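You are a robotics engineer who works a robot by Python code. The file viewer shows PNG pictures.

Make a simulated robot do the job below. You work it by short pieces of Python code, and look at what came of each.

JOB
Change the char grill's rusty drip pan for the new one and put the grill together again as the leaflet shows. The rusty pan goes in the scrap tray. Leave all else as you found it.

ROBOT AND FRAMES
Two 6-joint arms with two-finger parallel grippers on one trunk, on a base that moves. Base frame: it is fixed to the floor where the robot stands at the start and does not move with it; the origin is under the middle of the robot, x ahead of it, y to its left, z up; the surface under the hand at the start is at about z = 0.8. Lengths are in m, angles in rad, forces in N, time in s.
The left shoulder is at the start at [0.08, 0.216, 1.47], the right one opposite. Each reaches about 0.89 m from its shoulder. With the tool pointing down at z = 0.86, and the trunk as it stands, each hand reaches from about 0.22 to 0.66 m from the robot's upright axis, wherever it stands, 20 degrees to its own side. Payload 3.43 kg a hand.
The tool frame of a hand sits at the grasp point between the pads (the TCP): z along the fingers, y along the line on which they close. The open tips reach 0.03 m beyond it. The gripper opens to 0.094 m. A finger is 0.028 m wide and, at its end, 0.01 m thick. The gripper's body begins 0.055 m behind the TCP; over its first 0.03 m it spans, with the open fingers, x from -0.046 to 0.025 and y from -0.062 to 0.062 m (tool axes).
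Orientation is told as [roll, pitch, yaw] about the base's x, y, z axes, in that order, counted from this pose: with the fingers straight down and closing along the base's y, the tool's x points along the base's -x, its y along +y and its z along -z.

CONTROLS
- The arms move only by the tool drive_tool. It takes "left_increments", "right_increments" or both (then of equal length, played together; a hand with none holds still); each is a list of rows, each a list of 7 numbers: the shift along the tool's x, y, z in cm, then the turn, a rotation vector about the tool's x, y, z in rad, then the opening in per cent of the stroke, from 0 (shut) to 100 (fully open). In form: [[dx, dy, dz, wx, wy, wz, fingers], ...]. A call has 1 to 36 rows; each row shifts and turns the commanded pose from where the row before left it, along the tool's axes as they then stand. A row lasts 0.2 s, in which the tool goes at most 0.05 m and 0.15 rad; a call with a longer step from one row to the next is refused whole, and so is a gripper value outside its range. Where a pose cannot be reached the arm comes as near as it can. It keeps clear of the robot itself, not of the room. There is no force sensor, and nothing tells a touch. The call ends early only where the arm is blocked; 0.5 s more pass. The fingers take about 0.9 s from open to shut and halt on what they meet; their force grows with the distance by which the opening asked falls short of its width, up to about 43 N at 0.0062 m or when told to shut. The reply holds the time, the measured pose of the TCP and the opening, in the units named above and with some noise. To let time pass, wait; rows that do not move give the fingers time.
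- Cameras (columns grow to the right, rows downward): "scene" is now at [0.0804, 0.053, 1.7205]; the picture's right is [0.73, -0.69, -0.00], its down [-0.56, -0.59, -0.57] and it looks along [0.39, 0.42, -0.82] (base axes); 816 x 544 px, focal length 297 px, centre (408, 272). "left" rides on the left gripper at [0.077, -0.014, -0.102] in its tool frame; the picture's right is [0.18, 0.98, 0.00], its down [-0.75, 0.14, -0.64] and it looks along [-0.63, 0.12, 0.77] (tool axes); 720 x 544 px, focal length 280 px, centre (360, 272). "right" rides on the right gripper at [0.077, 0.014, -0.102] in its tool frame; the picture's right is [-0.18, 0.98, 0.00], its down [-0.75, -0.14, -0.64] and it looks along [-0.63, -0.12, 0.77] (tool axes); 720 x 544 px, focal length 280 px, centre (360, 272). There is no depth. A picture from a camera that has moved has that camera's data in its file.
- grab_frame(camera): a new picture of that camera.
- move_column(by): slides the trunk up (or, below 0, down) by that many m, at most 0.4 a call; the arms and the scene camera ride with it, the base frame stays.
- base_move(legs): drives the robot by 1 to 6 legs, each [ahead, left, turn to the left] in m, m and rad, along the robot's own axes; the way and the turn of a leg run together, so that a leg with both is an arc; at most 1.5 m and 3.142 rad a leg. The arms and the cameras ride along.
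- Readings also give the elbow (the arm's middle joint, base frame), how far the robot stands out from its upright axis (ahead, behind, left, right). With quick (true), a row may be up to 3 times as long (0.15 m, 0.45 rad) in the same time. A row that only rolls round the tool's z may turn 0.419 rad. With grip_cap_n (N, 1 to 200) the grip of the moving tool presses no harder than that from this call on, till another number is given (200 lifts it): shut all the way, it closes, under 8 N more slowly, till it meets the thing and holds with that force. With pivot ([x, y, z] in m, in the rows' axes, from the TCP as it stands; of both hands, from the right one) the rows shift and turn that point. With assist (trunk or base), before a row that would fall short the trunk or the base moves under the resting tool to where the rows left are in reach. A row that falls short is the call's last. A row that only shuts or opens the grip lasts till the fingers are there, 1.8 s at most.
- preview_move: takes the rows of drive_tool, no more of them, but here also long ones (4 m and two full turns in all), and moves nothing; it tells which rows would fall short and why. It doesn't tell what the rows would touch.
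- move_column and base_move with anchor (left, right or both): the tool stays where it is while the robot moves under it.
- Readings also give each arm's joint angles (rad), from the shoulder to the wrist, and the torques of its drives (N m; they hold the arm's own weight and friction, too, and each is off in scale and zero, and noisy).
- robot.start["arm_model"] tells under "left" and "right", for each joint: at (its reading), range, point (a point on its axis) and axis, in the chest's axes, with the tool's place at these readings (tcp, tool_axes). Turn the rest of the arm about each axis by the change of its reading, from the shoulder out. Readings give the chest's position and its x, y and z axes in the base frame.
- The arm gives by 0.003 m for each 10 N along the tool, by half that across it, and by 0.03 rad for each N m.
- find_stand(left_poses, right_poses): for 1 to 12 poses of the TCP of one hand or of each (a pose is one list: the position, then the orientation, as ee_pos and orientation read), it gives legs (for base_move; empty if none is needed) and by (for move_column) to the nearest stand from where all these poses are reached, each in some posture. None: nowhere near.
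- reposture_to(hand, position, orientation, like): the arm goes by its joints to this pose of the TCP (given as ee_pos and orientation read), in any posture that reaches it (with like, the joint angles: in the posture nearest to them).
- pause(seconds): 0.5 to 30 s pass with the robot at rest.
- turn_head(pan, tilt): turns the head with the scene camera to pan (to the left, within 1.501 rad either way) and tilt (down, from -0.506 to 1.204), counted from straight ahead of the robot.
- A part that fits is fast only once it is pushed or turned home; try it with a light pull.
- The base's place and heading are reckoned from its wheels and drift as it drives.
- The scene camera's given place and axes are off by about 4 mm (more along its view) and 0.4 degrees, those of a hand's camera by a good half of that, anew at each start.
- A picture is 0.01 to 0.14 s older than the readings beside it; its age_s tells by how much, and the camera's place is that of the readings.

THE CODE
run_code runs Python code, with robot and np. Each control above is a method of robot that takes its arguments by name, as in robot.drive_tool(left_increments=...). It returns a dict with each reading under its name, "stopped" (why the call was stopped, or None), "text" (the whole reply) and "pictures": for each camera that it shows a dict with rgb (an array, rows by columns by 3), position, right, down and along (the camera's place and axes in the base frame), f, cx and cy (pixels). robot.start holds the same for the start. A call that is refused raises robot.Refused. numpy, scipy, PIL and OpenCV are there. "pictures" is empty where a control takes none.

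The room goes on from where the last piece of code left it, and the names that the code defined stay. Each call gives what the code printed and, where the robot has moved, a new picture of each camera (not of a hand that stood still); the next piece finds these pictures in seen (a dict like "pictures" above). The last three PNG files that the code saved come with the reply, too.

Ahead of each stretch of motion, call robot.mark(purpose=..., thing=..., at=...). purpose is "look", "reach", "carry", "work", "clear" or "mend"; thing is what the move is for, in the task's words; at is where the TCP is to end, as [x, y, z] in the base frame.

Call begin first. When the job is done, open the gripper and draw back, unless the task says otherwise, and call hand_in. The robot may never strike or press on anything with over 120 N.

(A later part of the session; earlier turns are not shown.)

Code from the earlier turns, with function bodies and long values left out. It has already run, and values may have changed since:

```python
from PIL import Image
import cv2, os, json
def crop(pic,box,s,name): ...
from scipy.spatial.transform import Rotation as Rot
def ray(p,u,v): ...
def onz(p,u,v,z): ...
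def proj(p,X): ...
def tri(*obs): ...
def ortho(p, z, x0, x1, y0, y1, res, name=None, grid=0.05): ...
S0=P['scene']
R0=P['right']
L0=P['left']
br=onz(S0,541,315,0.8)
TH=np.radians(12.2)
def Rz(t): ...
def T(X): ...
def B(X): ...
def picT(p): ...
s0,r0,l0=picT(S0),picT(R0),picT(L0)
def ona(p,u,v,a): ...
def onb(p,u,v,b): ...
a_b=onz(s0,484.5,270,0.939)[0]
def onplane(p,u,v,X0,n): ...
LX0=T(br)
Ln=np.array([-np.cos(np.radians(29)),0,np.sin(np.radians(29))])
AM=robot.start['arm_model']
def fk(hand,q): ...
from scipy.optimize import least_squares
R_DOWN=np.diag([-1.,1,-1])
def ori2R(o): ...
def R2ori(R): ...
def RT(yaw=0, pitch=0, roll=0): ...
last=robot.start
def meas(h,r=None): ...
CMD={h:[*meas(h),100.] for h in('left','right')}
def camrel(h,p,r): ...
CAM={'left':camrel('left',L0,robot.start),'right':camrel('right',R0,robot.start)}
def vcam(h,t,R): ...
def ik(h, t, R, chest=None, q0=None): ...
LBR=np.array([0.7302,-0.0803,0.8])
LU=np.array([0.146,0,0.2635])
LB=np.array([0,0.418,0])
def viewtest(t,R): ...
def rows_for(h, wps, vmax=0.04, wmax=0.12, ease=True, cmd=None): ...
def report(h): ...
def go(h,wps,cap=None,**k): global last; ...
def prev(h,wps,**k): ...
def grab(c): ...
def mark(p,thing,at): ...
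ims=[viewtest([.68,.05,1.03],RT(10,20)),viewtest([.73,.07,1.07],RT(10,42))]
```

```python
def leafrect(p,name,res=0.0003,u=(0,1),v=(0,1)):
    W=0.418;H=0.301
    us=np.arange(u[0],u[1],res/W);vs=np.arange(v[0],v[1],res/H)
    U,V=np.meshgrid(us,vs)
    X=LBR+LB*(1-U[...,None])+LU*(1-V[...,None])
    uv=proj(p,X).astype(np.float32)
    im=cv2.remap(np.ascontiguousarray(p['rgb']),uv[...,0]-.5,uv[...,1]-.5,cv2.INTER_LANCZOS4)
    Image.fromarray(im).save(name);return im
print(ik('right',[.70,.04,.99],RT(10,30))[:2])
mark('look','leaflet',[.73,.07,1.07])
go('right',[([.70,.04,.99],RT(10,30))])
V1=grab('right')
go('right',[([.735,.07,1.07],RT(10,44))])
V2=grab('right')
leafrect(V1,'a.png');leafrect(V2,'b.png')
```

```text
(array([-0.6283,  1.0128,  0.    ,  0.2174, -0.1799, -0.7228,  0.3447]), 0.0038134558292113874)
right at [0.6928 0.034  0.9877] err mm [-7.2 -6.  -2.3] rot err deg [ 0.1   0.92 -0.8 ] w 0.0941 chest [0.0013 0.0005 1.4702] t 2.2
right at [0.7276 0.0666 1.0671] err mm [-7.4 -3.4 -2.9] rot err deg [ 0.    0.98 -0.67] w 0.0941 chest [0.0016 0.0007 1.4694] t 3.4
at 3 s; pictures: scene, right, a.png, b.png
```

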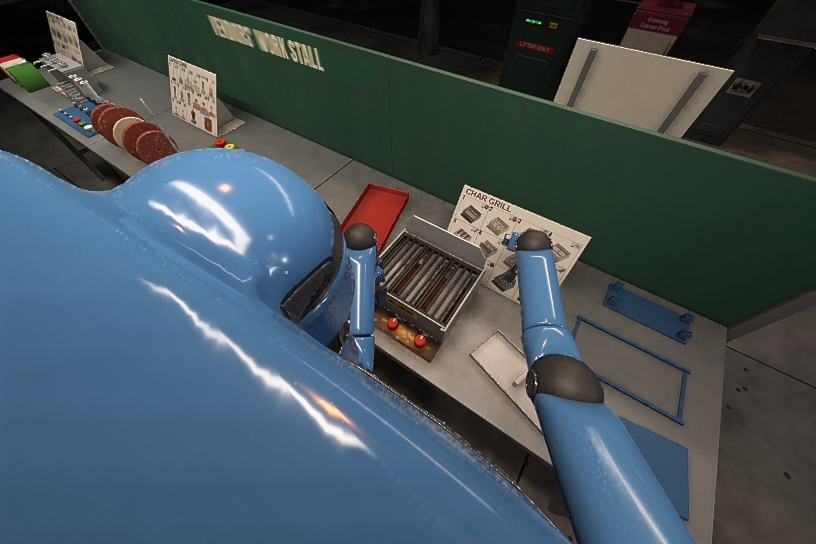

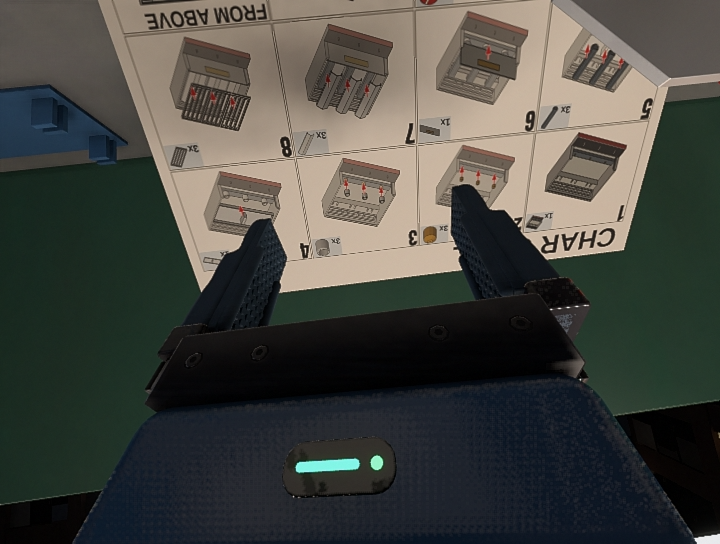

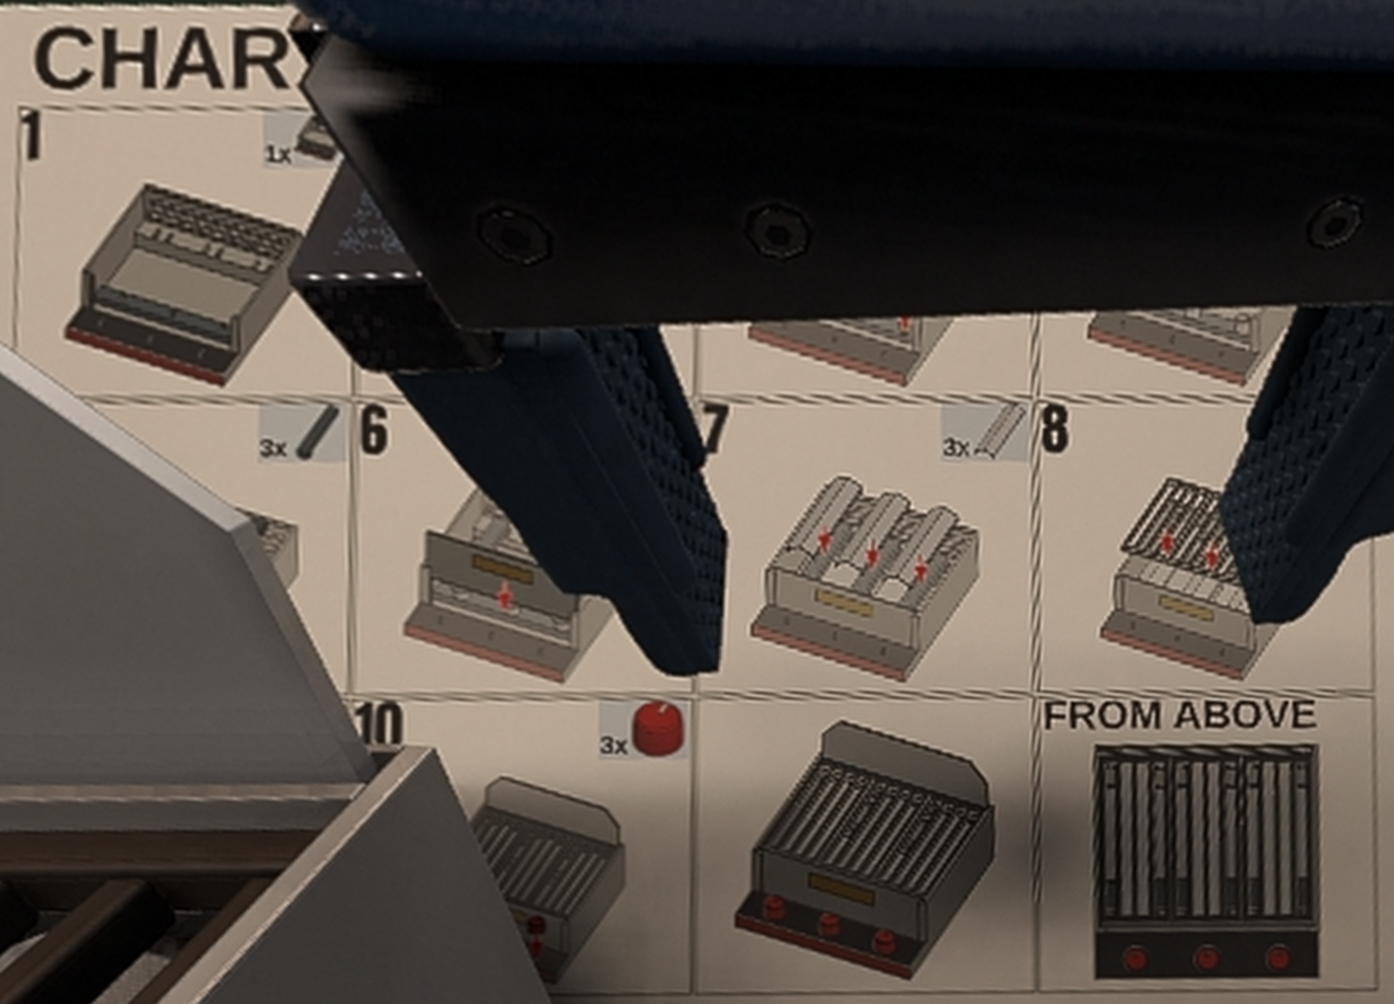

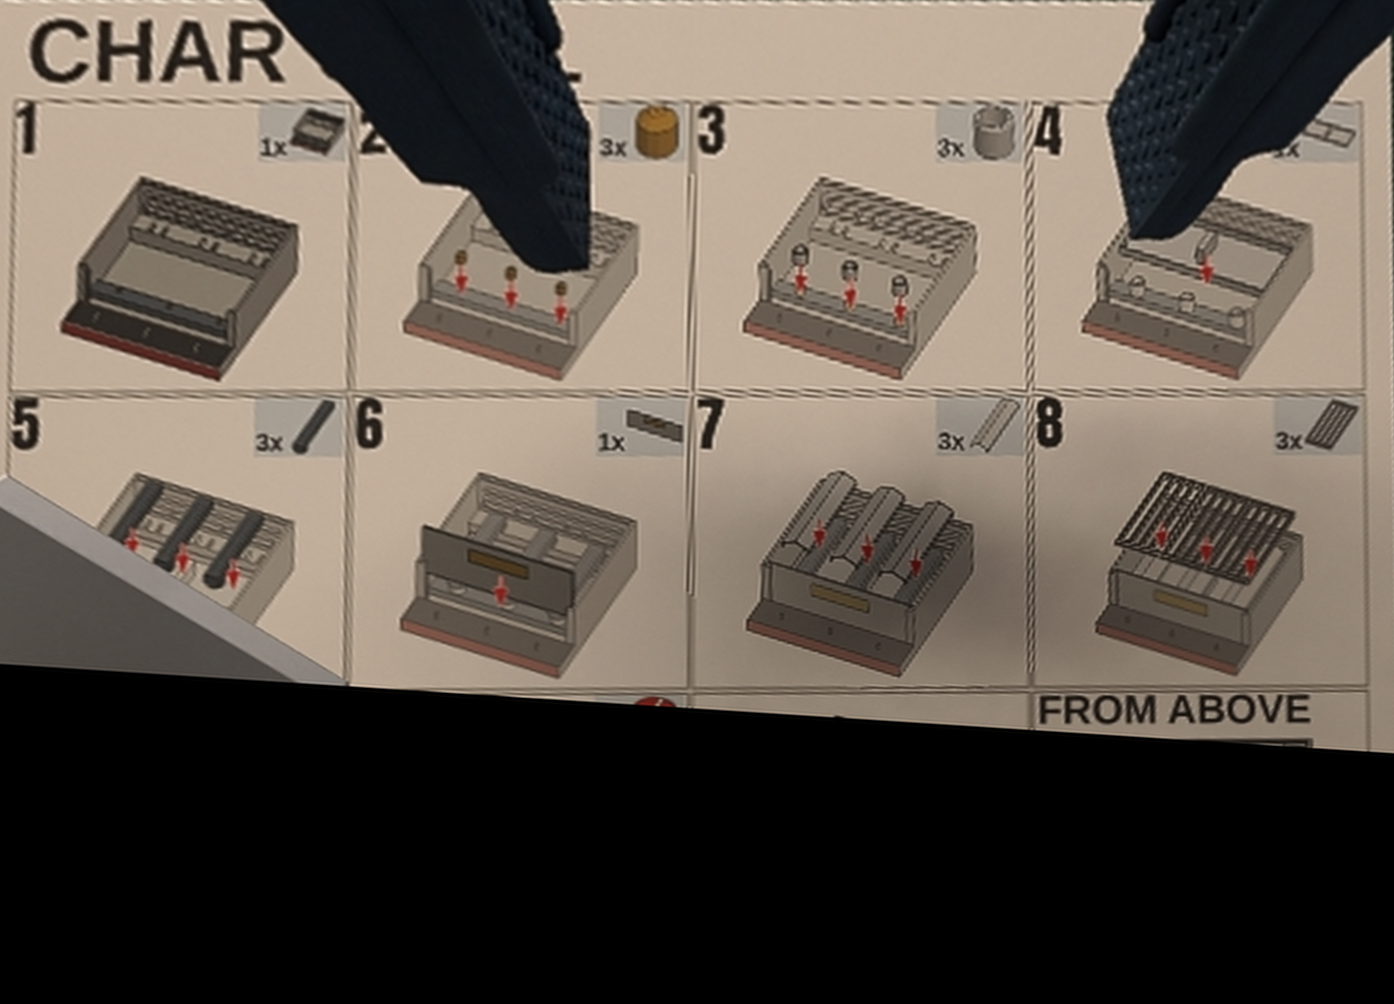

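```python
print(last['text'])
a=leafrect(V2,'a.png',0.00015,(0,.25),(.09,.39));b=leafrect(V2,'a.png',0.00015,(0,.25),(.39,.69));c=leafrect(V2,'a.png',0.00015,(.25,.5),(.39,.69));d=leafrect(V1,'a.png',0.00015,(.75,1),(.69,.99))
def tile(ims,nc):
    h=max(i.shape[0] for i in ims);w=max(i.shape[1] for i in ims);nr=(len(ims)+nc-1)//nc
    o=np.zeros((h*nr,w*nc,3),np.uint8)
    for k,i in enumerate(ims): o[k//nc*h:k//nc*h+i.shape[0],k%nc*w:k%nc*w+i.shape[1]]=i
    return o
Image.fromarray(tile([a,b,c,d],2)).save('a.png')
a=leafrect(V2,'b.png',0.00015,(.5,.75),(.39,.69));b=leafrect(V2,'b.png',0.00015,(.75,1),(.39,.69));c=leafrect(V2,'b.png',0.00015,(.75,1),(.09,.39));d=leafrect(V1,'b.png',0.00015,(.5,.75),(.69,.99))
Image.fromarray(tile([a,b,c,d],2)).save('b.png')
Image.fromarray(V1['rgb']).rotate(180).resize((1440,1088),Image.LANCZOS).save('c.png')
```

```text
time_s: 3.4
left_ee_pos: [0.3075, 0.452, 1.005]
left_orientation: [0.001, -0.002, 0.002]
left_width: 0.094
left_joint angles: [0.805, -0.035, 0.0, 2.051, 0.002, -2.011, -0.805]
left_joint torques: [0.31, 4.19, -1.21, 6.37, -0.01, -0.14, 0.07]
left_elbow: [0.0981, 0.2328, 1.1052]
right_ee_pos: [0.6971, 0.2189, 1.0671]
right_orientation: [0.004, -0.751, 0.373]
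right_width: 0.0941
right_joint angles: [-0.665, 0.885, 0.0, 0.642, -0.269, -0.817, 0.401]
right_joint torques: [-0.29, 20.09, 0.43, 9.5, -0.14, 0.83, -0.02]
right_elbow: [0.3176, -0.0316, 1.2683]
right joints allow a turn about the tool's z of: [2.618, -3.316]
trunk travel left (down, up): [-0.801, 0.039]
robot x, y, heading: [0.0021, -0.001, -0.003]
stands out: [0.747, 0.332, 0.514, 0.313]
chest position: [0.0014, 0.001, 1.4694]
chest axes: [[1.0, 0.0, -0.0003], [0.0, 1.0, -0.0003], [0.0003, 0.0003, 1.0]]
head pan, tilt: [0.813, 0.96]
at 3 s; pictures: a.png, b.png, c.png
```

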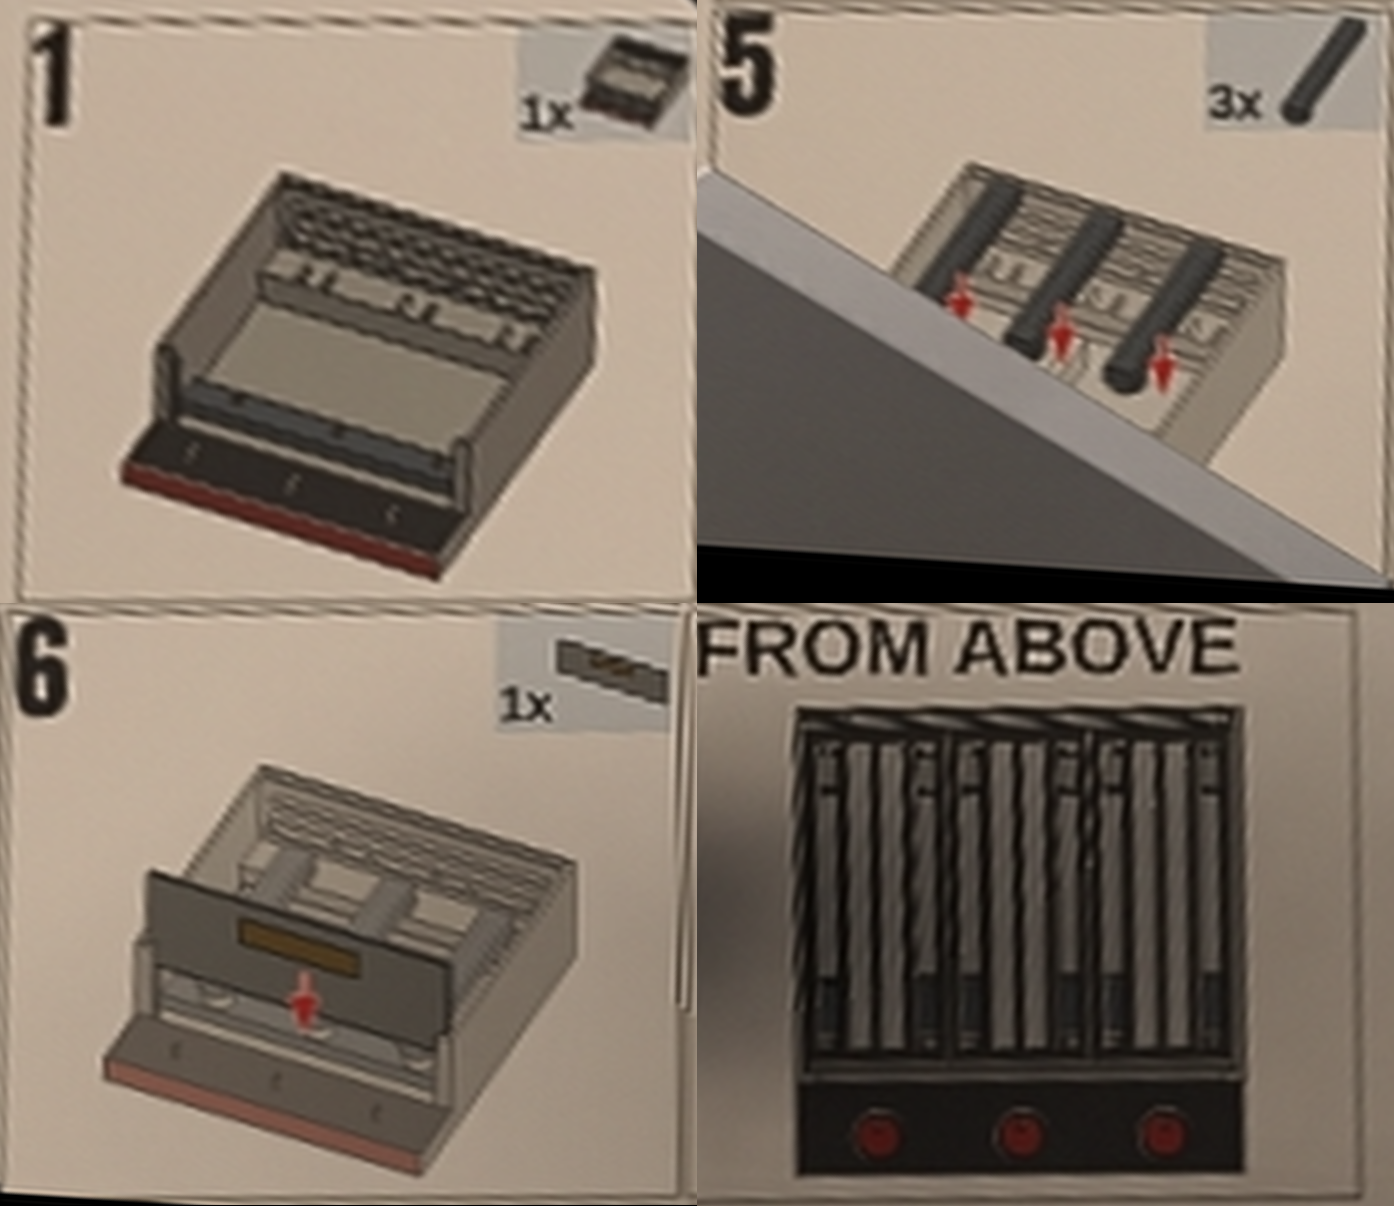

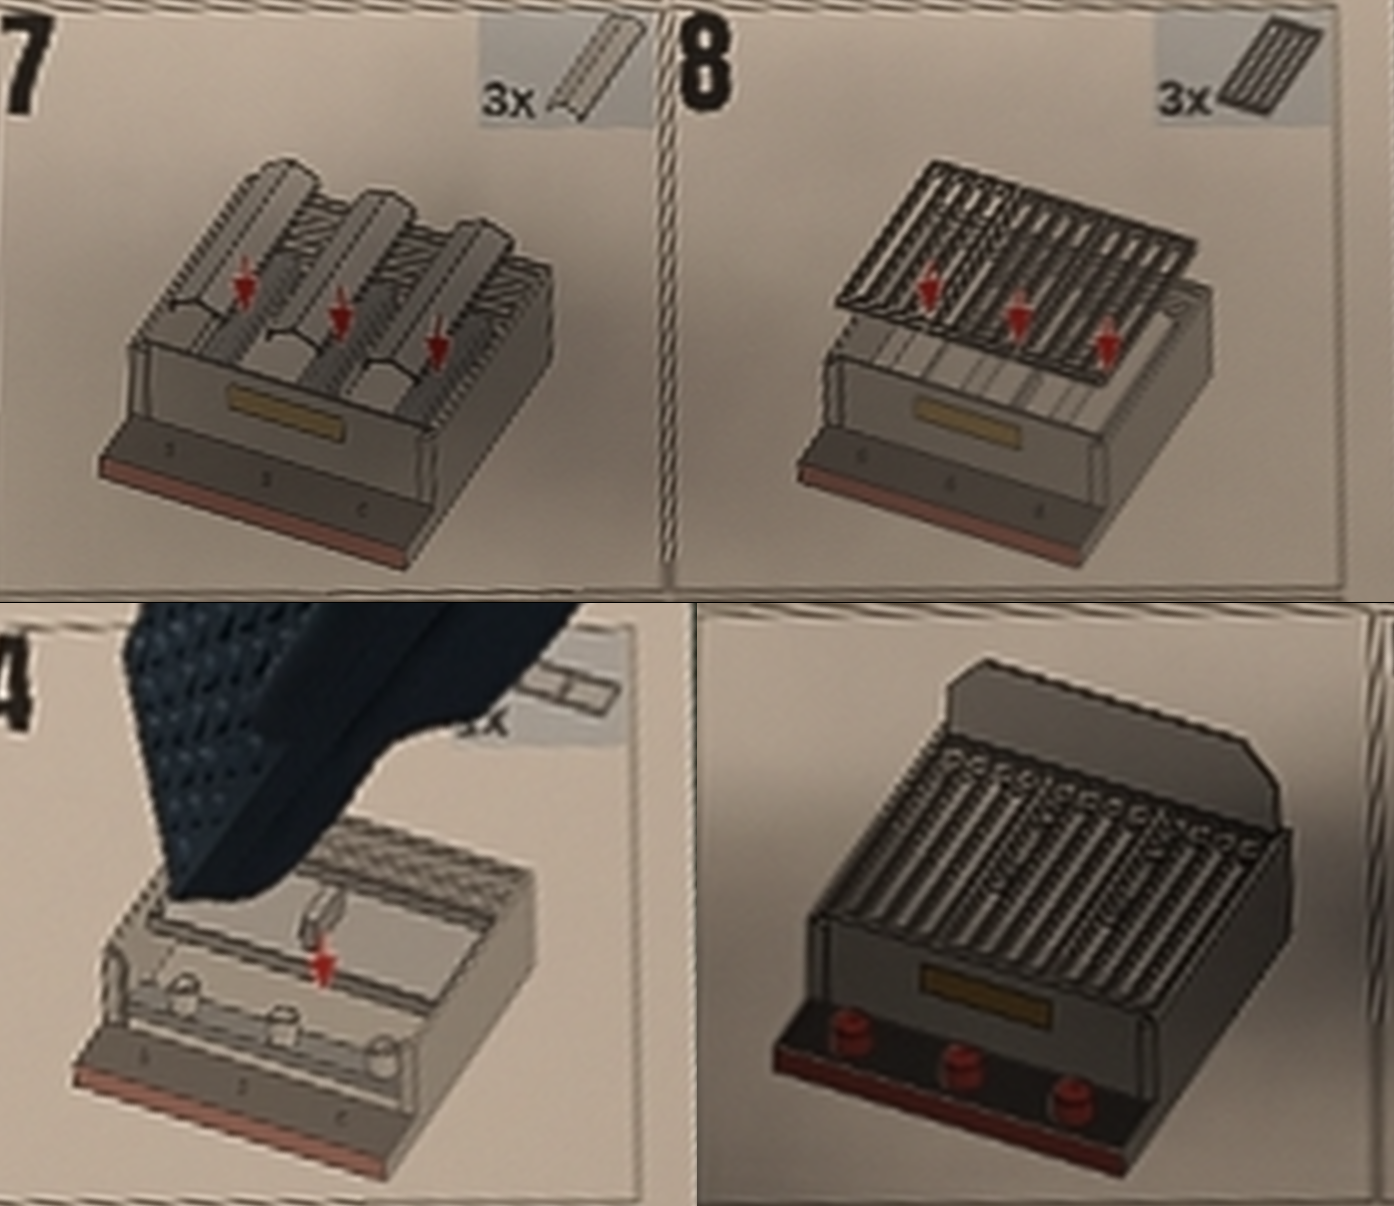

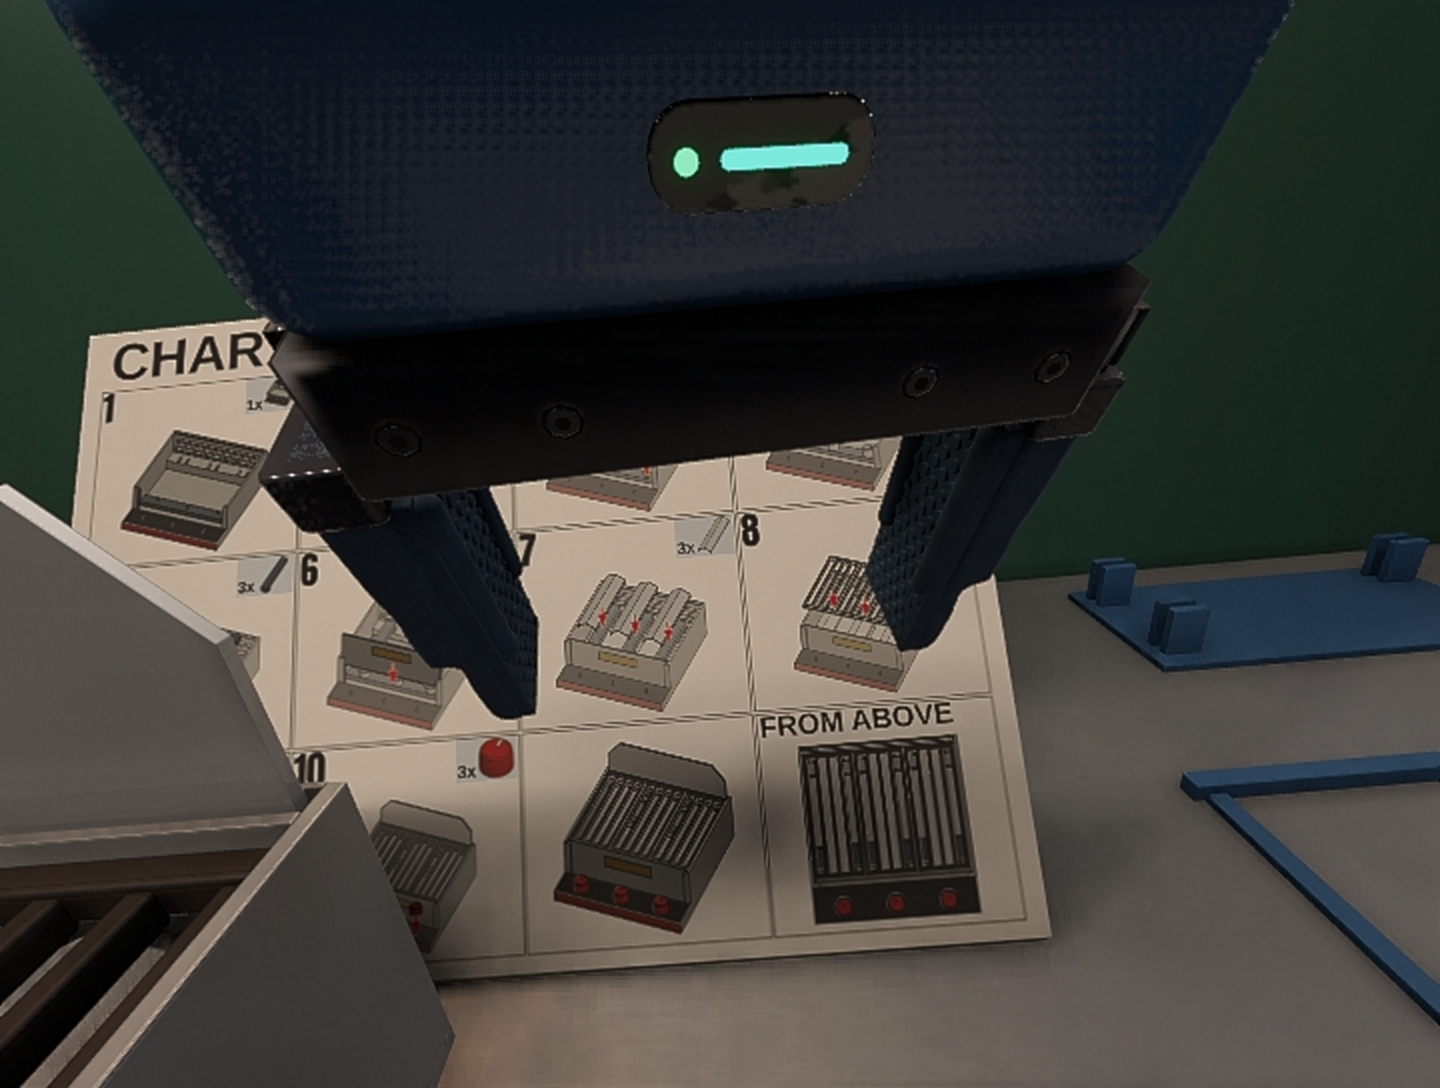

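```python
S1=seen['scene'] if 'scene' in seen else None
s1=grab('scene')
def bright(im,g=0.55): return (255*(im/255.)**g).astype(np.uint8)
def cropb(p,box,s,g=1.0,rot=False):
    im=Image.fromarray(bright(p['rgb'],g)).crop(box);im=im.resize((int(im.width*s),int(im.height*s)),Image.LANCZOS)
    return np.array(im.rotate(180) if rot else im)
Image.fromarray(tile([cropb(s0,(520,440,720,544),3.5,.45),cropb(s1,(370,340,570,544),3,.45),cropb(s0,(0,60,200,210),3.5,.5),cropb(l0,(0,0,400,100),1.75,.8)],2)).save('a.png')
print(onz(s0,315,188,.8),onz(s0,352,161,.8),onz(s0,95,178,0),onz(s0,78,150,0.7))
for uv in[(600,510),(615,520),(590,540),(640,535)]: print(uv,onz(s0,*uv,0.7),onz(s0,*uv,0.4),onz(s0,*uv,0.0))
Image.fromarray(cropb(l0,(30,80,640,420),2.2,1.0,True)).save('b.png')
```

```text
[0.7728 1.0326 0.8   ] [1.0318 1.026  0.8   ] [0.3398 3.6461 0.    ] [0.3068 2.5336 0.7   ]
(600, 510) [ 0.3261 -0.4282  0.7   ] [ 0.3955 -0.5643  0.4   ] [ 0.4882 -0.7458  0.    ]
(615, 520) [ 0.3271 -0.4663  0.7   ] [ 0.3968 -0.6136  0.4   ] [ 0.4898 -0.8101  0.    ]
(590, 540) [ 0.2492 -0.4226  0.7   ] [ 0.2961 -0.5571  0.4   ] [ 0.3585 -0.7363  0.    ]
(640, 535) [ 0.3321 -0.5268  0.7   ] [ 0.4034 -0.6918  0.4   ] [ 0.4984 -0.9119  0.    ]
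at 3 s; pictures: a.png, b.png
```

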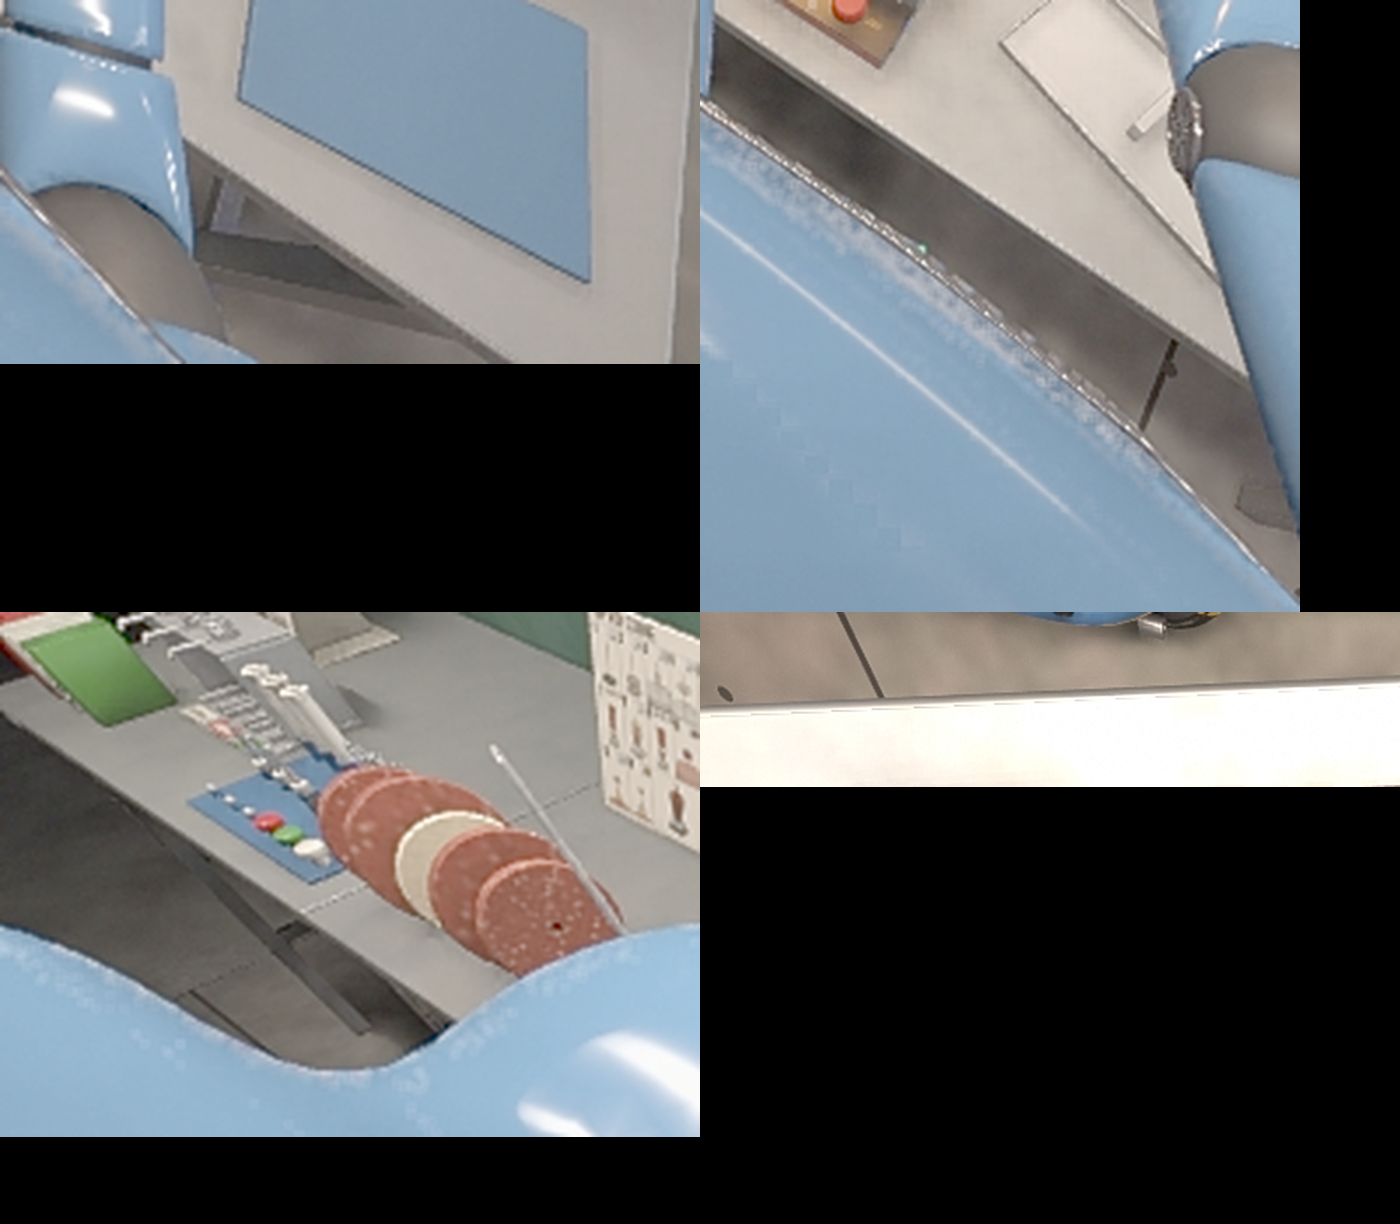

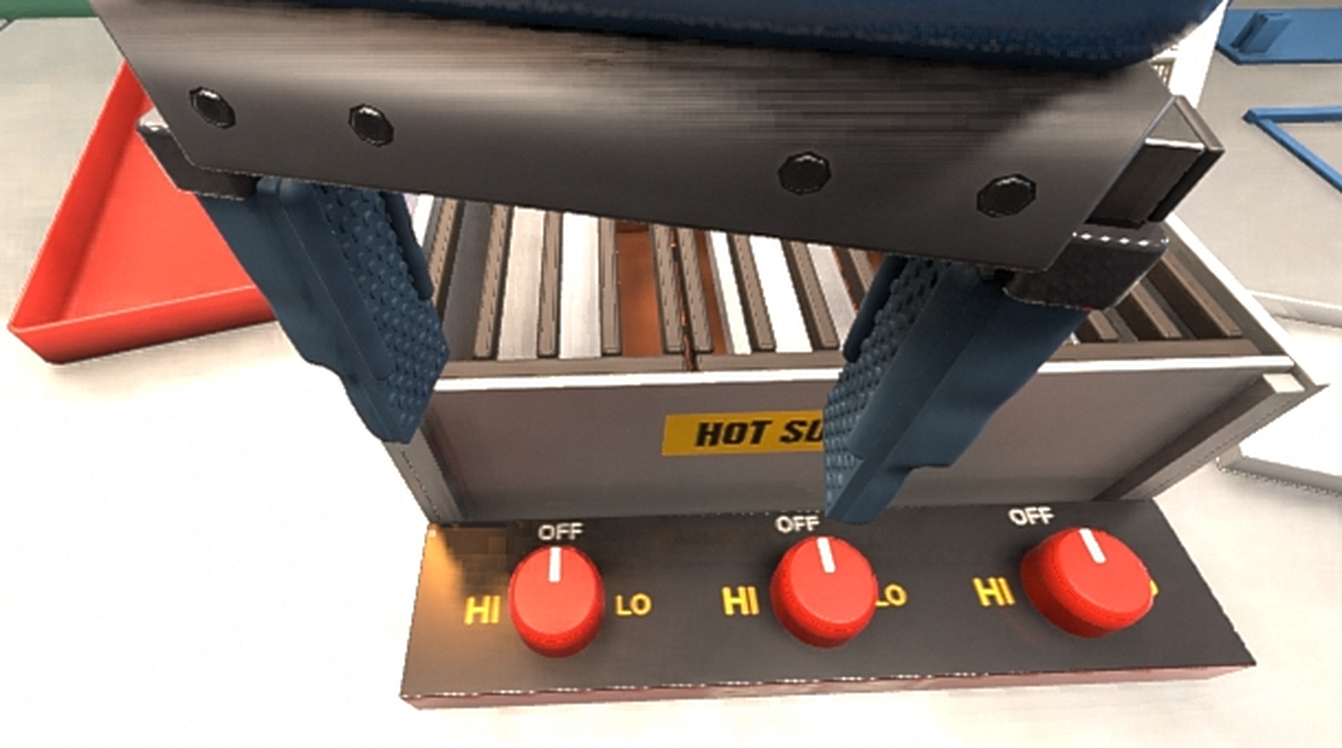

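```python
CMD['right']=[*meas('right'),100.]
wps=[([.62,.10,1.075],RT(5,20)),([.55,.2,1.05],RT(0,0))]
prev('right',wps)
for t in ([.555,.2,1.05],[.555,.4,.85],[.71,-.455,.835],[.47,-.43,.83],[.5,-.1,.84],[.5,-.1,1.03]):
    q,e,pts=ik('right',t,RT(0),chest=(.10,.10,1.44,np.radians(10)));print(t,q,round(e,4),pts[3])
mark('reach','right grate',[.55,.2,1.05])
go('right',wps)
x,y,hd=last['robot x, y, heading']
d=Rz(hd).T@(B([.10,.10,0])-np.array([x,y,0]));turn=TH+np.radians(10)-hd
print(d,turn)
```

```text
8 right hand would fall short: row 7, 8 (row 7: the arm is stretched; short by 0.017 m and 0.052 rad; the last pose is in reach with the trunk moved by -0.1 m; with assist the robot looks for a place from which the rows are in reach)
[0.555, 0.2, 1.05] [-0.5478  0.33    0.      1.7473  0.0001 -2.0071  0.7223] 0.0333 [0.3304 0.0022 1.1093]
[0.555, 0.4, 0.85] [-0.7993  0.8933  0.      0.2174  0.0001 -1.0667  0.9738] 0.0274 [0.3878 0.1542 1.2419]
[0.71, -0.455, 0.835] [ 0.7994  0.8776  0.      0.2174 -0.0002 -1.0331 -0.6247] 0.0391 [ 0.4614 -0.2756  1.237 ]
[0.47, -0.43, 0.83] [ 1.0913  0.1839  0.      1.3279 -0.0001 -1.5118 -0.9167] 0.0 [ 0.2785 -0.1801  1.0906]
[0.5, -0.1, 0.84] [ 0.1793 -0.1955  0.      1.7802 -0.0001 -1.585  -0.0047] 0.0 [ 0.182  -0.0984  1.0775]
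[0.5, -0.1, 1.03] [ 0.1792 -0.1853  0.      2.2889 -0.0001 -2.0071 -0.0047] 0.0399 [ 0.1856 -0.0984  1.0771]
right at [0.5684 0.1707 1.0578] err mm [ 18.4 -29.3   7.8] rot err deg [ 0.29 -5.84  1.28] w 0.0941 chest [ 0.0002 -0.0014  1.4699] t 5.3
[0.0741 0.1201 0.    ] 0.39046309394274115
at 5 s; pictures: scene, right
```

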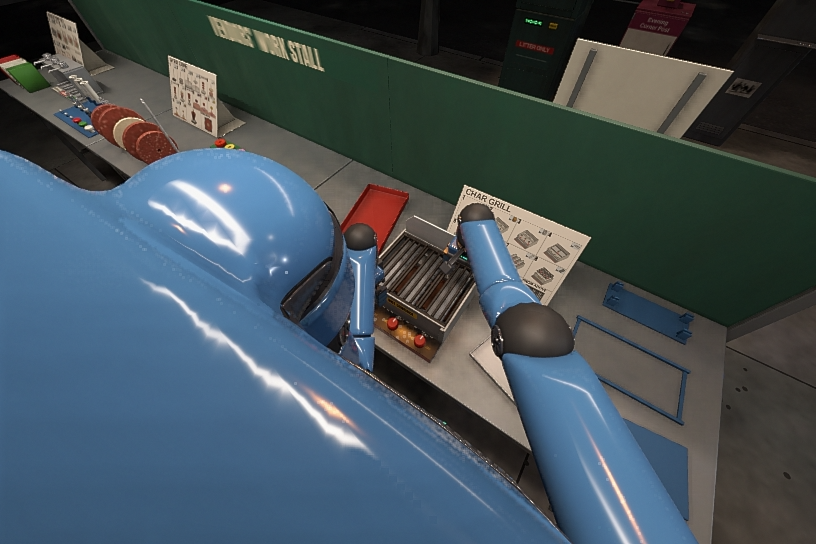

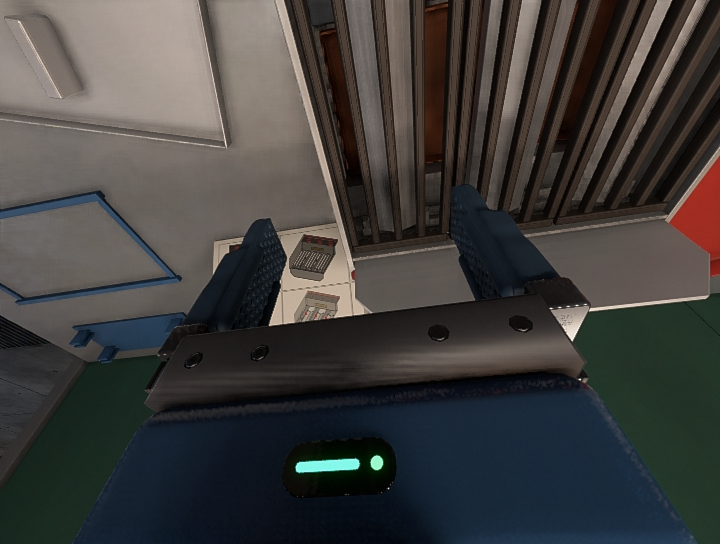

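```python
print(last['text'])
CMD['right']=[*meas('right'),100.]
G0=grab('right');s2=grab('scene')
for dz in np.arange(-.66,-.2,.03):
    ok=[];q0=None
    for r in np.arange(.1,.7,.01):
        q,e,pts=ik('right',[.08+r,-.216,1.4+dz],RT(0),chest=(0,0,1.4,0),q0=[0,.3,0,1.5,0,-1.8,0])
        if e<2e-4 and q[3]>0.4 and q[5]>-1.99: ok.append(r)
    print('%.2f'%dz,np.round([min(ok),max(ok)],2) if ok else None,len(ok))
Image.fromarray(tile([ortho(G0,.932,.42,.72,.1,.5,.0004,None,.02),ortho(s0,.932,.42,.72,.1,.5,.0004,None,.02)],1)).save('a.png')
```

```text
time_s: 5.3
left_ee_pos: [0.3074, 0.4513, 1.0053]
left_orientation: [0.001, -0.002, 0.002]
left_width: 0.094
left_joint angles: [0.805, -0.037, 0.0, 2.047, 0.002, -2.007, -0.805]
left_joint torques: [0.33, 4.25, -1.17, 6.49, 0.0, -0.15, 0.08]
left_elbow: [0.0986, 0.2336, 1.1077]
right_ee_pos: [0.5195, 0.287, 1.0578]
right_orientation: [0.004, -0.102, 0.235]
right_width: 0.0941
right_joint angles: [-0.873, 1.136, 0.0, 0.265, -0.061, -1.318, 0.649]
right_joint torques: [0.05, 20.95, 0.41, 8.43, 0.19, 0.23, -0.09]
right_elbow: [0.2998, 0.0482, 1.356]
right hand out of reach, approached as far as the arm can: row 7 (row 7: the arm is stretched; short by 0.017 m and 0.052 rad)
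right joints allow a turn about the tool's z of: [2.269, -3.665]
trunk travel left (down, up): [-0.801, 0.039]
robot x, y, heading: [0.0021, -0.001, -0.003]
stands out: [0.562, 0.332, 0.513, 0.315]
chest position: [0.0005, -0.0013, 1.4699]
chest axes: [[1.0, -0.0001, -0.0002], [0.0001, 1.0, 0.0004], [0.0002, -0.0004, 1.0]]
head pan, tilt: [0.813, 0.96]
-0.66 [0.1 0.5] 41
-0.63 [0.1  0.53] 44
-0.60 [0.1  0.55] 46
-0.57 [0.1  0.57] 48
-0.54 [0.1  0.59] 50
-0.51 [0.1 0.6] 51
-0.48 [0.1  0.62] 53
-0.45 [0.11 0.63] 27
-0.42 [0.5  0.64] 15
-0.39 [0.54 0.65] 12
-0.36 [0.57 0.66] 10
-0.33 [0.6  0.66] 7
-0.30 [0.62 0.67] 6
-0.27 [0.64 0.67] 4
-0.24 [0.65 0.68] 4
-0.21 [0.66 0.68] 3
at 5 s; pictures: a.png
```

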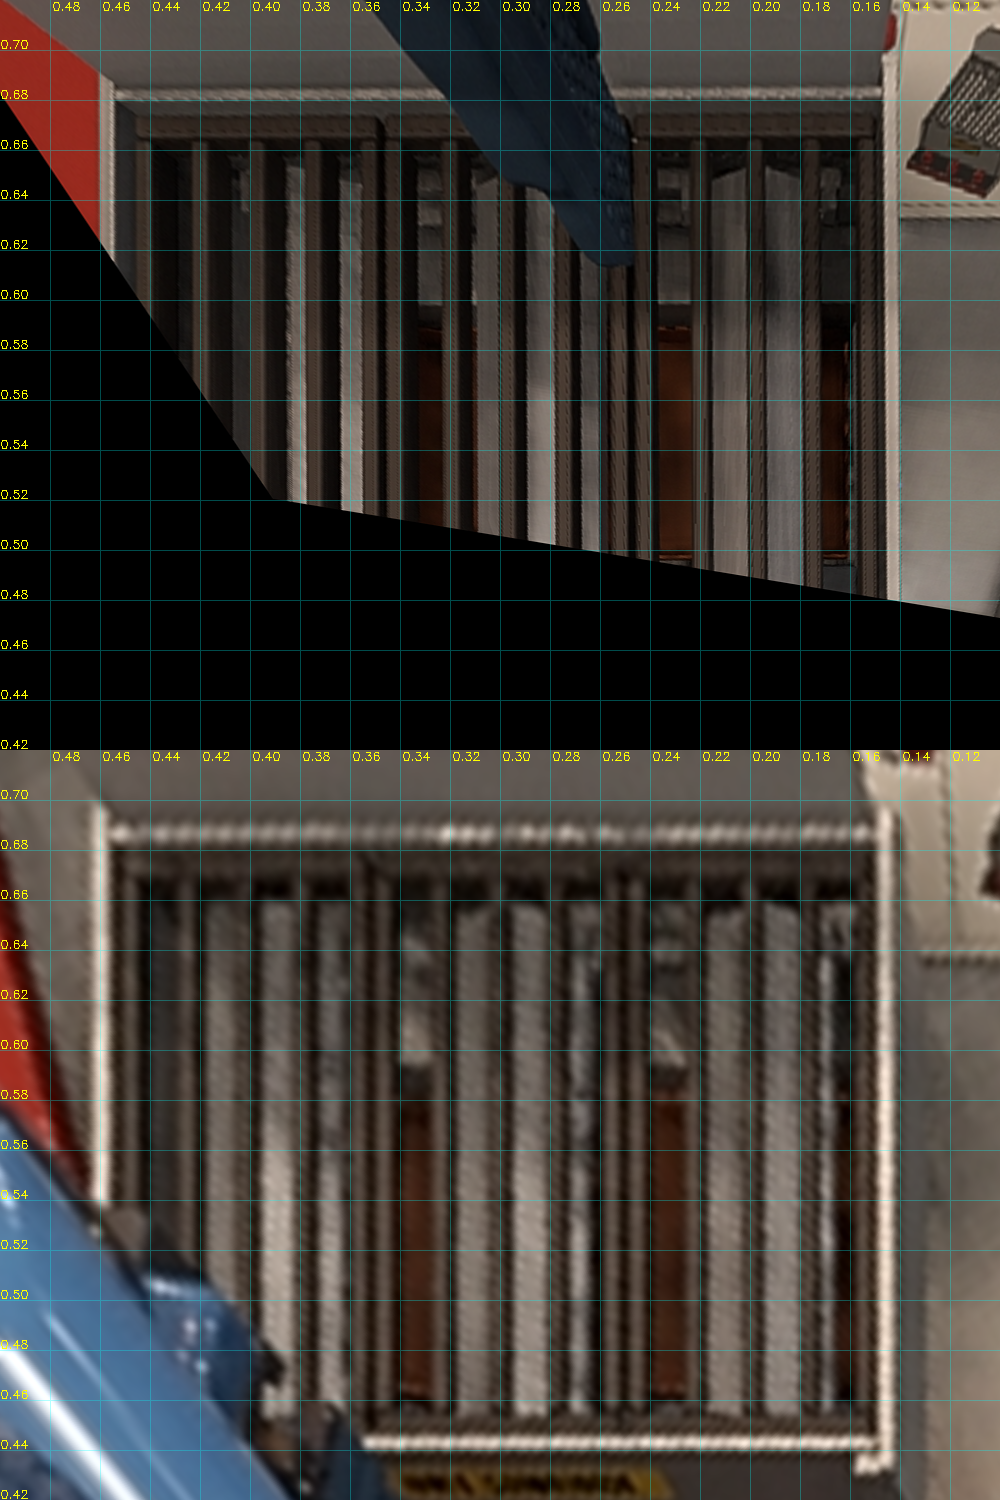

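```python
SH={'right':np.array([.0798,-.2158,0]),'left':np.array([.0798,.2155,0])}
q=[0,0,0,0,0,0,0];pp=fk('right',q)[2];print(pp)
L1=np.linalg.norm(pp[3]-pp[1]);L2=np.linalg.norm(pp[5]-pp[3]);print(L1,L2)
def margin(h,t,R,ch):
    # returns (stretch margin m, wrist-pitch margin rad, elbow)
    s=np.array(ch[:3])+Rz(ch[3])@SH[h];w=np.array(t)-0.205*R[:,2];d=w-s;D=np.linalg.norm(d)
    if D>=L1+L2-1e-6: return L1+L2-D,0,None
    r=np.hypot(d[0],d[1]);u=np.array([d[0]/r,d[1]/r,0]);el=np.arctan2(d[2],r)-np.arccos((L1**2+D**2-L2**2)/(2*L1*D))
    e=s+L1*(np.cos(el)*u+np.array([0,0,np.sin(el)]));f=(w-e)/L2
    return L1+L2-D,2.007-np.arccos(f@R[:,2]),e
print(margin('right',[.555,.2,1.0],RT(0),(.1,.1,1.47,.17)),ik('right',[.555,.2,1.0],RT(0),chest=(.1,.1,1.47,.17))[0])
res=[]
for a0 in(.10,):
 for b0 in np.arange(.02,.2,.02):
  for hd in range(-10,31,5):
   for cz in(1.40,1.42,1.44,1.46,1.47):
    for pit in(0,10,15,20,25):
     ch=(a0,b0,cz,np.radians(hd));Rp=RT(0,pit);Rv=RT(0)
     ps=[('right',[.555,.4,.95],Rp),('right',[.555,.4,.92],Rp),('right',[.555,.2,1.0],Rp),('right',[.55,0,.99],Rp),('right',[.71,-.455,.838],Rp),('right',[.47,-.52,.83],Rp),
         ('right',[.545,.3,.85],Rv),('right',[.545,.1,1.0],Rv),('left',[.555,.2,.885],Rv),('left',[.555,.4,1.0],Rv),('left',[.44,.7,.835],Rv)]
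     m=[margin(*p,ch) for p in ps]
     sc=min(min(x[0] for x in m)/0.02,min(x[1] for x in m)/0.06)
     res.append((round(sc,2),a0,round(b0,2),hd,cz,pit,round(min(x[0] for x in m),3),round(min(x[1] for x in m),3)))
for pit in(0,10,15,20,25): print(sorted([r for r in res if r[5]==pit])[::-1][:4])
print('tray rim',onz(l0,632,268,.825),onz(l0,617,255,.8),onz(s0,369,184,.825),onz(s0,409,193,.825))
```

```text
[array([ 0.0797, -0.2158,  0.1021]), array([ 0.0798, -0.2158,  0.0002]), array([ 0.0798, -0.2158, -0.1085]), array([ 0.1168, -0.2157, -0.3622]), array([ 0.0799, -0.2158, -0.4639]), array([ 0.08  , -0.2157, -0.6798]), array([ 0.08  , -0.2157, -0.7498])]
0.36433513418280145 0.3197291822777521
(np.float64(0.15944018215086475), np.float64(0.212470445898006), array([ 0.321 , -0.006 ,  1.1341])) [-0.5519  0.2955  0.      1.6139  0.0001 -1.9098  0.7219]
[(np.float64(-0.17), 0.1, np.float64(0.04), 20, 1.42, 0, np.float64(0.0), np.float64(-0.01)), (np.float64(-0.24), 0.1, np.float64(0.04), 25, 1.44, 0, np.float64(-0.005), 0), (np.float64(-0.31), 0.1, np.float64(0.02), 25, 1.42, 0, np.float64(-0.006), np.float64(-0.016)), (np.float64(-0.32), 0.1, np.float64(0.06), 20, 1.42, 0, np.float64(-0.002), np.float64(-0.019))]
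[(np.float64(0.42), 0.1, np.float64(0.06), 20, 1.44, 10, np.float64(0.008), np.float64(0.043)), (np.float64(0.38), 0.1, np.float64(0.06), 25, 1.44, 10, np.float64(0.008), np.float64(0.033)), (np.float64(0.25), 0.1, np.float64(0.04), 20, 1.44, 10, np.float64(0.005), np.float64(0.052)), (np.float64(0.22), 0.1, np.float64(0.06), 15, 1.44, 10, np.float64(0.004), np.float64(0.057))]
[(np.float64(0.72), 0.1, np.float64(0.06), 20, 1.44, 15, np.float64(0.017), np.float64(0.043)), (np.float64(0.49), 0.1, np.float64(0.06), 15, 1.44, 15, np.float64(0.01), np.float64(0.057)), (np.float64(0.39), 0.1, np.float64(0.08), 25, 1.44, 15, np.float64(0.008), np.float64(0.028)), (np.float64(0.38), 0.1, np.float64(0.06), 25, 1.44, 15, np.float64(0.008), np.float64(0.033))]
[(np.float64(0.72), 0.1, np.float64(0.06), 20, 1.44, 20, np.float64(0.018), np.float64(0.043)), (np.float64(0.69), 0.1, np.float64(0.06), 15, 1.44, 20, np.float64(0.014), np.float64(0.057)), (np.float64(0.61), 0.1, np.float64(0.08), 20, 1.44, 20, np.float64(0.013), np.float64(0.037)), (np.float64(0.52), 0.1, np.float64(0.08), 15, 1.44, 20, np.float64(0.01), np.float64(0.049))]
[(np.float64(0.82), 0.1, np.float64(0.06), 15, 1.44, 25, np.float64(0.016), np.float64(0.057)), (np.float64(0.8), 0.1, np.float64(0.08), 15, 1.44, 25, np.float64(0.016), np.float64(0.049)), (np.float64(0.72), 0.1, np.float64(0.06), 20, 1.44, 25, np.float64(0.018), np.float64(0.043)), (np.float64(0.61), 0.1, np.float64(0.08), 20, 1.44, 25, np.float64(0.019), np.float64(0.037))]
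tray rim [0.5573 0.7247 0.825 ] [0.5549 0.7215 0.8   ] [0.916  0.8188 0.825 ] [0.969  0.6304 0.825 ]
at 5 s; pictures: none, as the robot has not moved
```

```python
res=[]
for a0 in(.11,):
 for b0 in np.arange(-.02,.14,.01):
  for hd in range(20,46,5):
   for cz in(1.44,1.47):
    for pit in(0,10,15):
     ch=(a0,b0,cz,np.radians(hd));Rp=RT(0,pit)
     ps=[('right',[.555,.4,.92],Rp),('right',[.555,.2,1.0],Rp),('right',[.55,0.1,.99],Rp),('right',[.71,-.455,.838],Rp),('right',[.47,-.52,.83],Rp)]
     m=[margin(*p,ch) for p in ps]
     sc=min(min(x[0] for x in m)/0.02,min(x[1] for x in m)/0.06)
     res.append(tuple(float(x) for x in (round(sc,2),a0,round(b0,2),hd,cz,pit,round(min(x[0] for x in m),3),round(min(x[1] for x in m),3))))
for pit in(0,10,15):
  for cz in(1.44,1.47): print(sorted([r for r in res if r[5]==pit and r[4]==cz])[::-1][:5])
for n,(a,b) in dict(c1=((101,193),(578,316)),).items(): pass
Image.fromarray(tile([cropb(G0,(0,150,300,400),4,.7,True),cropb(G0,(270,0,570,300),4,.6,True)],2)).save('a.png')
```

```text
[(1.0, 0.11, 0.01, 35.0, 1.44, 0.0, 0.022, 0.06), (0.97, 0.11, -0.01, 40.0, 1.44, 0.0, 0.025, 0.058), (0.94, 0.11, 0.0, 40.0, 1.44, 0.0, 0.025, 0.057), (0.92, 0.11, 0.01, 40.0, 1.44, 0.0, 0.02, 0.055), (0.92, 0.11, -0.02, 45.0, 1.44, 0.0, 0.032, 0.055)]
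[(0.66, 0.11, -0.02, 45.0, 1.47, 0.0, 0.013, 0.153), (0.52, 0.11, -0.01, 40.0, 1.47, 0.0, 0.01, 0.155), (0.41, 0.11, -0.01, 45.0, 1.47, 0.0, 0.008, 0.149), (0.34, 0.11, 0.0, 40.0, 1.47, 0.0, 0.007, 0.154), (0.19, 0.11, 0.01, 35.0, 1.47, 0.0, 0.004, 0.156)]
[(2.27, 0.11, -0.02, 45.0, 1.44, 10.0, 0.045, 0.156), (2.26, 0.11, -0.01, 45.0, 1.44, 10.0, 0.045, 0.152), (2.21, 0.11, 0.0, 40.0, 1.44, 10.0, 0.044, 0.161), (1.99, 0.11, 0.0, 45.0, 1.44, 10.0, 0.04, 0.15), (1.95, 0.11, 0.01, 40.0, 1.44, 10.0, 0.039, 0.158)]
[(1.5, 0.11, -0.02, 45.0, 1.47, 10.0, 0.03, 0.247), (1.3, 0.11, -0.01, 45.0, 1.47, 10.0, 0.026, 0.245), (1.26, 0.11, 0.0, 40.0, 1.47, 10.0, 0.025, 0.253), (1.05, 0.11, -0.01, 40.0, 1.47, 10.0, 0.021, 0.256), (1.03, 0.11, 0.0, 45.0, 1.47, 10.0, 0.021, 0.243)]
[(2.62, 0.11, -0.01, 45.0, 1.44, 15.0, 0.052, 0.203), (2.44, 0.11, -0.02, 45.0, 1.44, 15.0, 0.049, 0.204), (2.39, 0.11, 0.0, 40.0, 1.44, 15.0, 0.048, 0.211), (2.34, 0.11, 0.0, 45.0, 1.44, 15.0, 0.047, 0.202), (2.31, 0.11, 0.01, 40.0, 1.44, 15.0, 0.046, 0.209)]
[(1.65, 0.11, -0.02, 45.0, 1.47, 15.0, 0.033, 0.295), (1.64, 0.11, -0.01, 45.0, 1.47, 15.0, 0.033, 0.294), (1.6, 0.11, 0.0, 40.0, 1.47, 15.0, 0.032, 0.302), (1.37, 0.11, 0.0, 45.0, 1.47, 15.0, 0.027, 0.294), (1.34, 0.11, 0.01, 40.0, 1.47, 15.0, 0.027, 0.301)]
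at 5 s; pictures: none, as the robot has not moved
```

```python
def stand():
    x,y,hd=last['robot x, y, heading'];p=T([x,y,0]);return np.array([p[0],p[1],np.degrees(hd-TH)])
def leg_to(a,b,hd_deg):
    x,y,hd=last['robot x, y, heading']
    d=(Rz(hd).T@(B([a,b,0])-np.array([x,y,0])))[:2];th=TH+np.radians(hd_deg)-hd
    V=np.eye(2) if abs(th)<1e-6 else np.array([[np.sin(th),-(1-np.cos(th))],[1-np.cos(th),np.sin(th)]])/th
    return [*map(float,np.linalg.solve(V,d)),float(th)]
def reach_ok(h,wps,**k):
    rows,end,_=rows_for(h,wps,**k)
    r=robot.preview_move(**{h+'_increments':rows[:36]})
    ok='every row is in reach' in r['text']
    if not ok: print('PREVIEW',r['text'])
    return ok
def move(h,wps,cap=None,**k):
    assert reach_ok(h,wps,**k)
    ok=go(h,wps,cap=cap,**k)
    if 'out of reach' in last['text'] or not ok:
        print(last['text']);CMD[h]=[*meas(h),CMD[h][2]];raise RuntimeError('short')
mark('reach','right grate',[.53,.14,1.005])
move('right',[([.53,.14,1.005],RT(0,0))])
G1=grab('right')
lg=leg_to(.11,.015,34);print(lg)
last=robot.base_move(legs=[lg],anchor='right');print(last['text'],stand());report('right')
G2=grab('right')
```

```text
right at [0.5295 0.1419 1.0047] err mm [-0.5  1.9 -0.3] rot err deg [ 0.06 -0.11  0.29] w 0.0941 chest [0.0002 0.0004 1.4714] t 6.3
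[0.11236062919753598, -0.004279256525601166, 0.8093421144213803]
time_s: 13.2
left_ee_pos: [-0.0011, 0.575, 1.0037]
left_orientation: [0.001, -0.005, 0.791]
left_width: 0.094
left_joint angles: [0.805, -0.037, 0.0, 2.046, 0.002, -2.004, -0.805]
left_joint torques: [0.33, 4.29, -1.24, 6.37, -0.03, -0.11, 0.08]
left_elbow: [0.0037, 0.2731, 1.1082]
right_ee_pos: [0.492, 0.2428, 1.0047]
right_orientation: [-0.001, 0.001, 0.195]
right_width: 0.0941
right_joint angles: [-0.237, 0.023, 0.0, 1.983, 0.002, -2.005, 0.831]
right_joint torques: [-0.76, 6.3, 0.33, 7.54, 0.12, 0.21, 0.03]
right_elbow: [0.334, -0.0163, 1.1117]
trunk travel left (down, up): [-0.803, 0.037]
robot x, y, heading: [0.1012, 0.0404, 0.788]
stands out: [0.467, 0.372, 0.514, 0.379]
chest position: [0.1026, 0.0392, 1.4717]
chest axes: [[0.7038, 0.7104, -0.0003], [-0.7104, 0.7038, -0.0001], [0.0001, 0.0003, 1.0]]
head pan, tilt: [0.813, 0.96] [ 0.1075  0.0181 32.9491]
right at [0.5322 0.1333 1.0047] err mm [ 2.2 -6.7 -0.3] rot err deg [-0.06  0.06 -1.03] w 0.0941 chest [0.1086 0.0166 1.4717] t 13.2
at 13 s; pictures: scene, right, left
```

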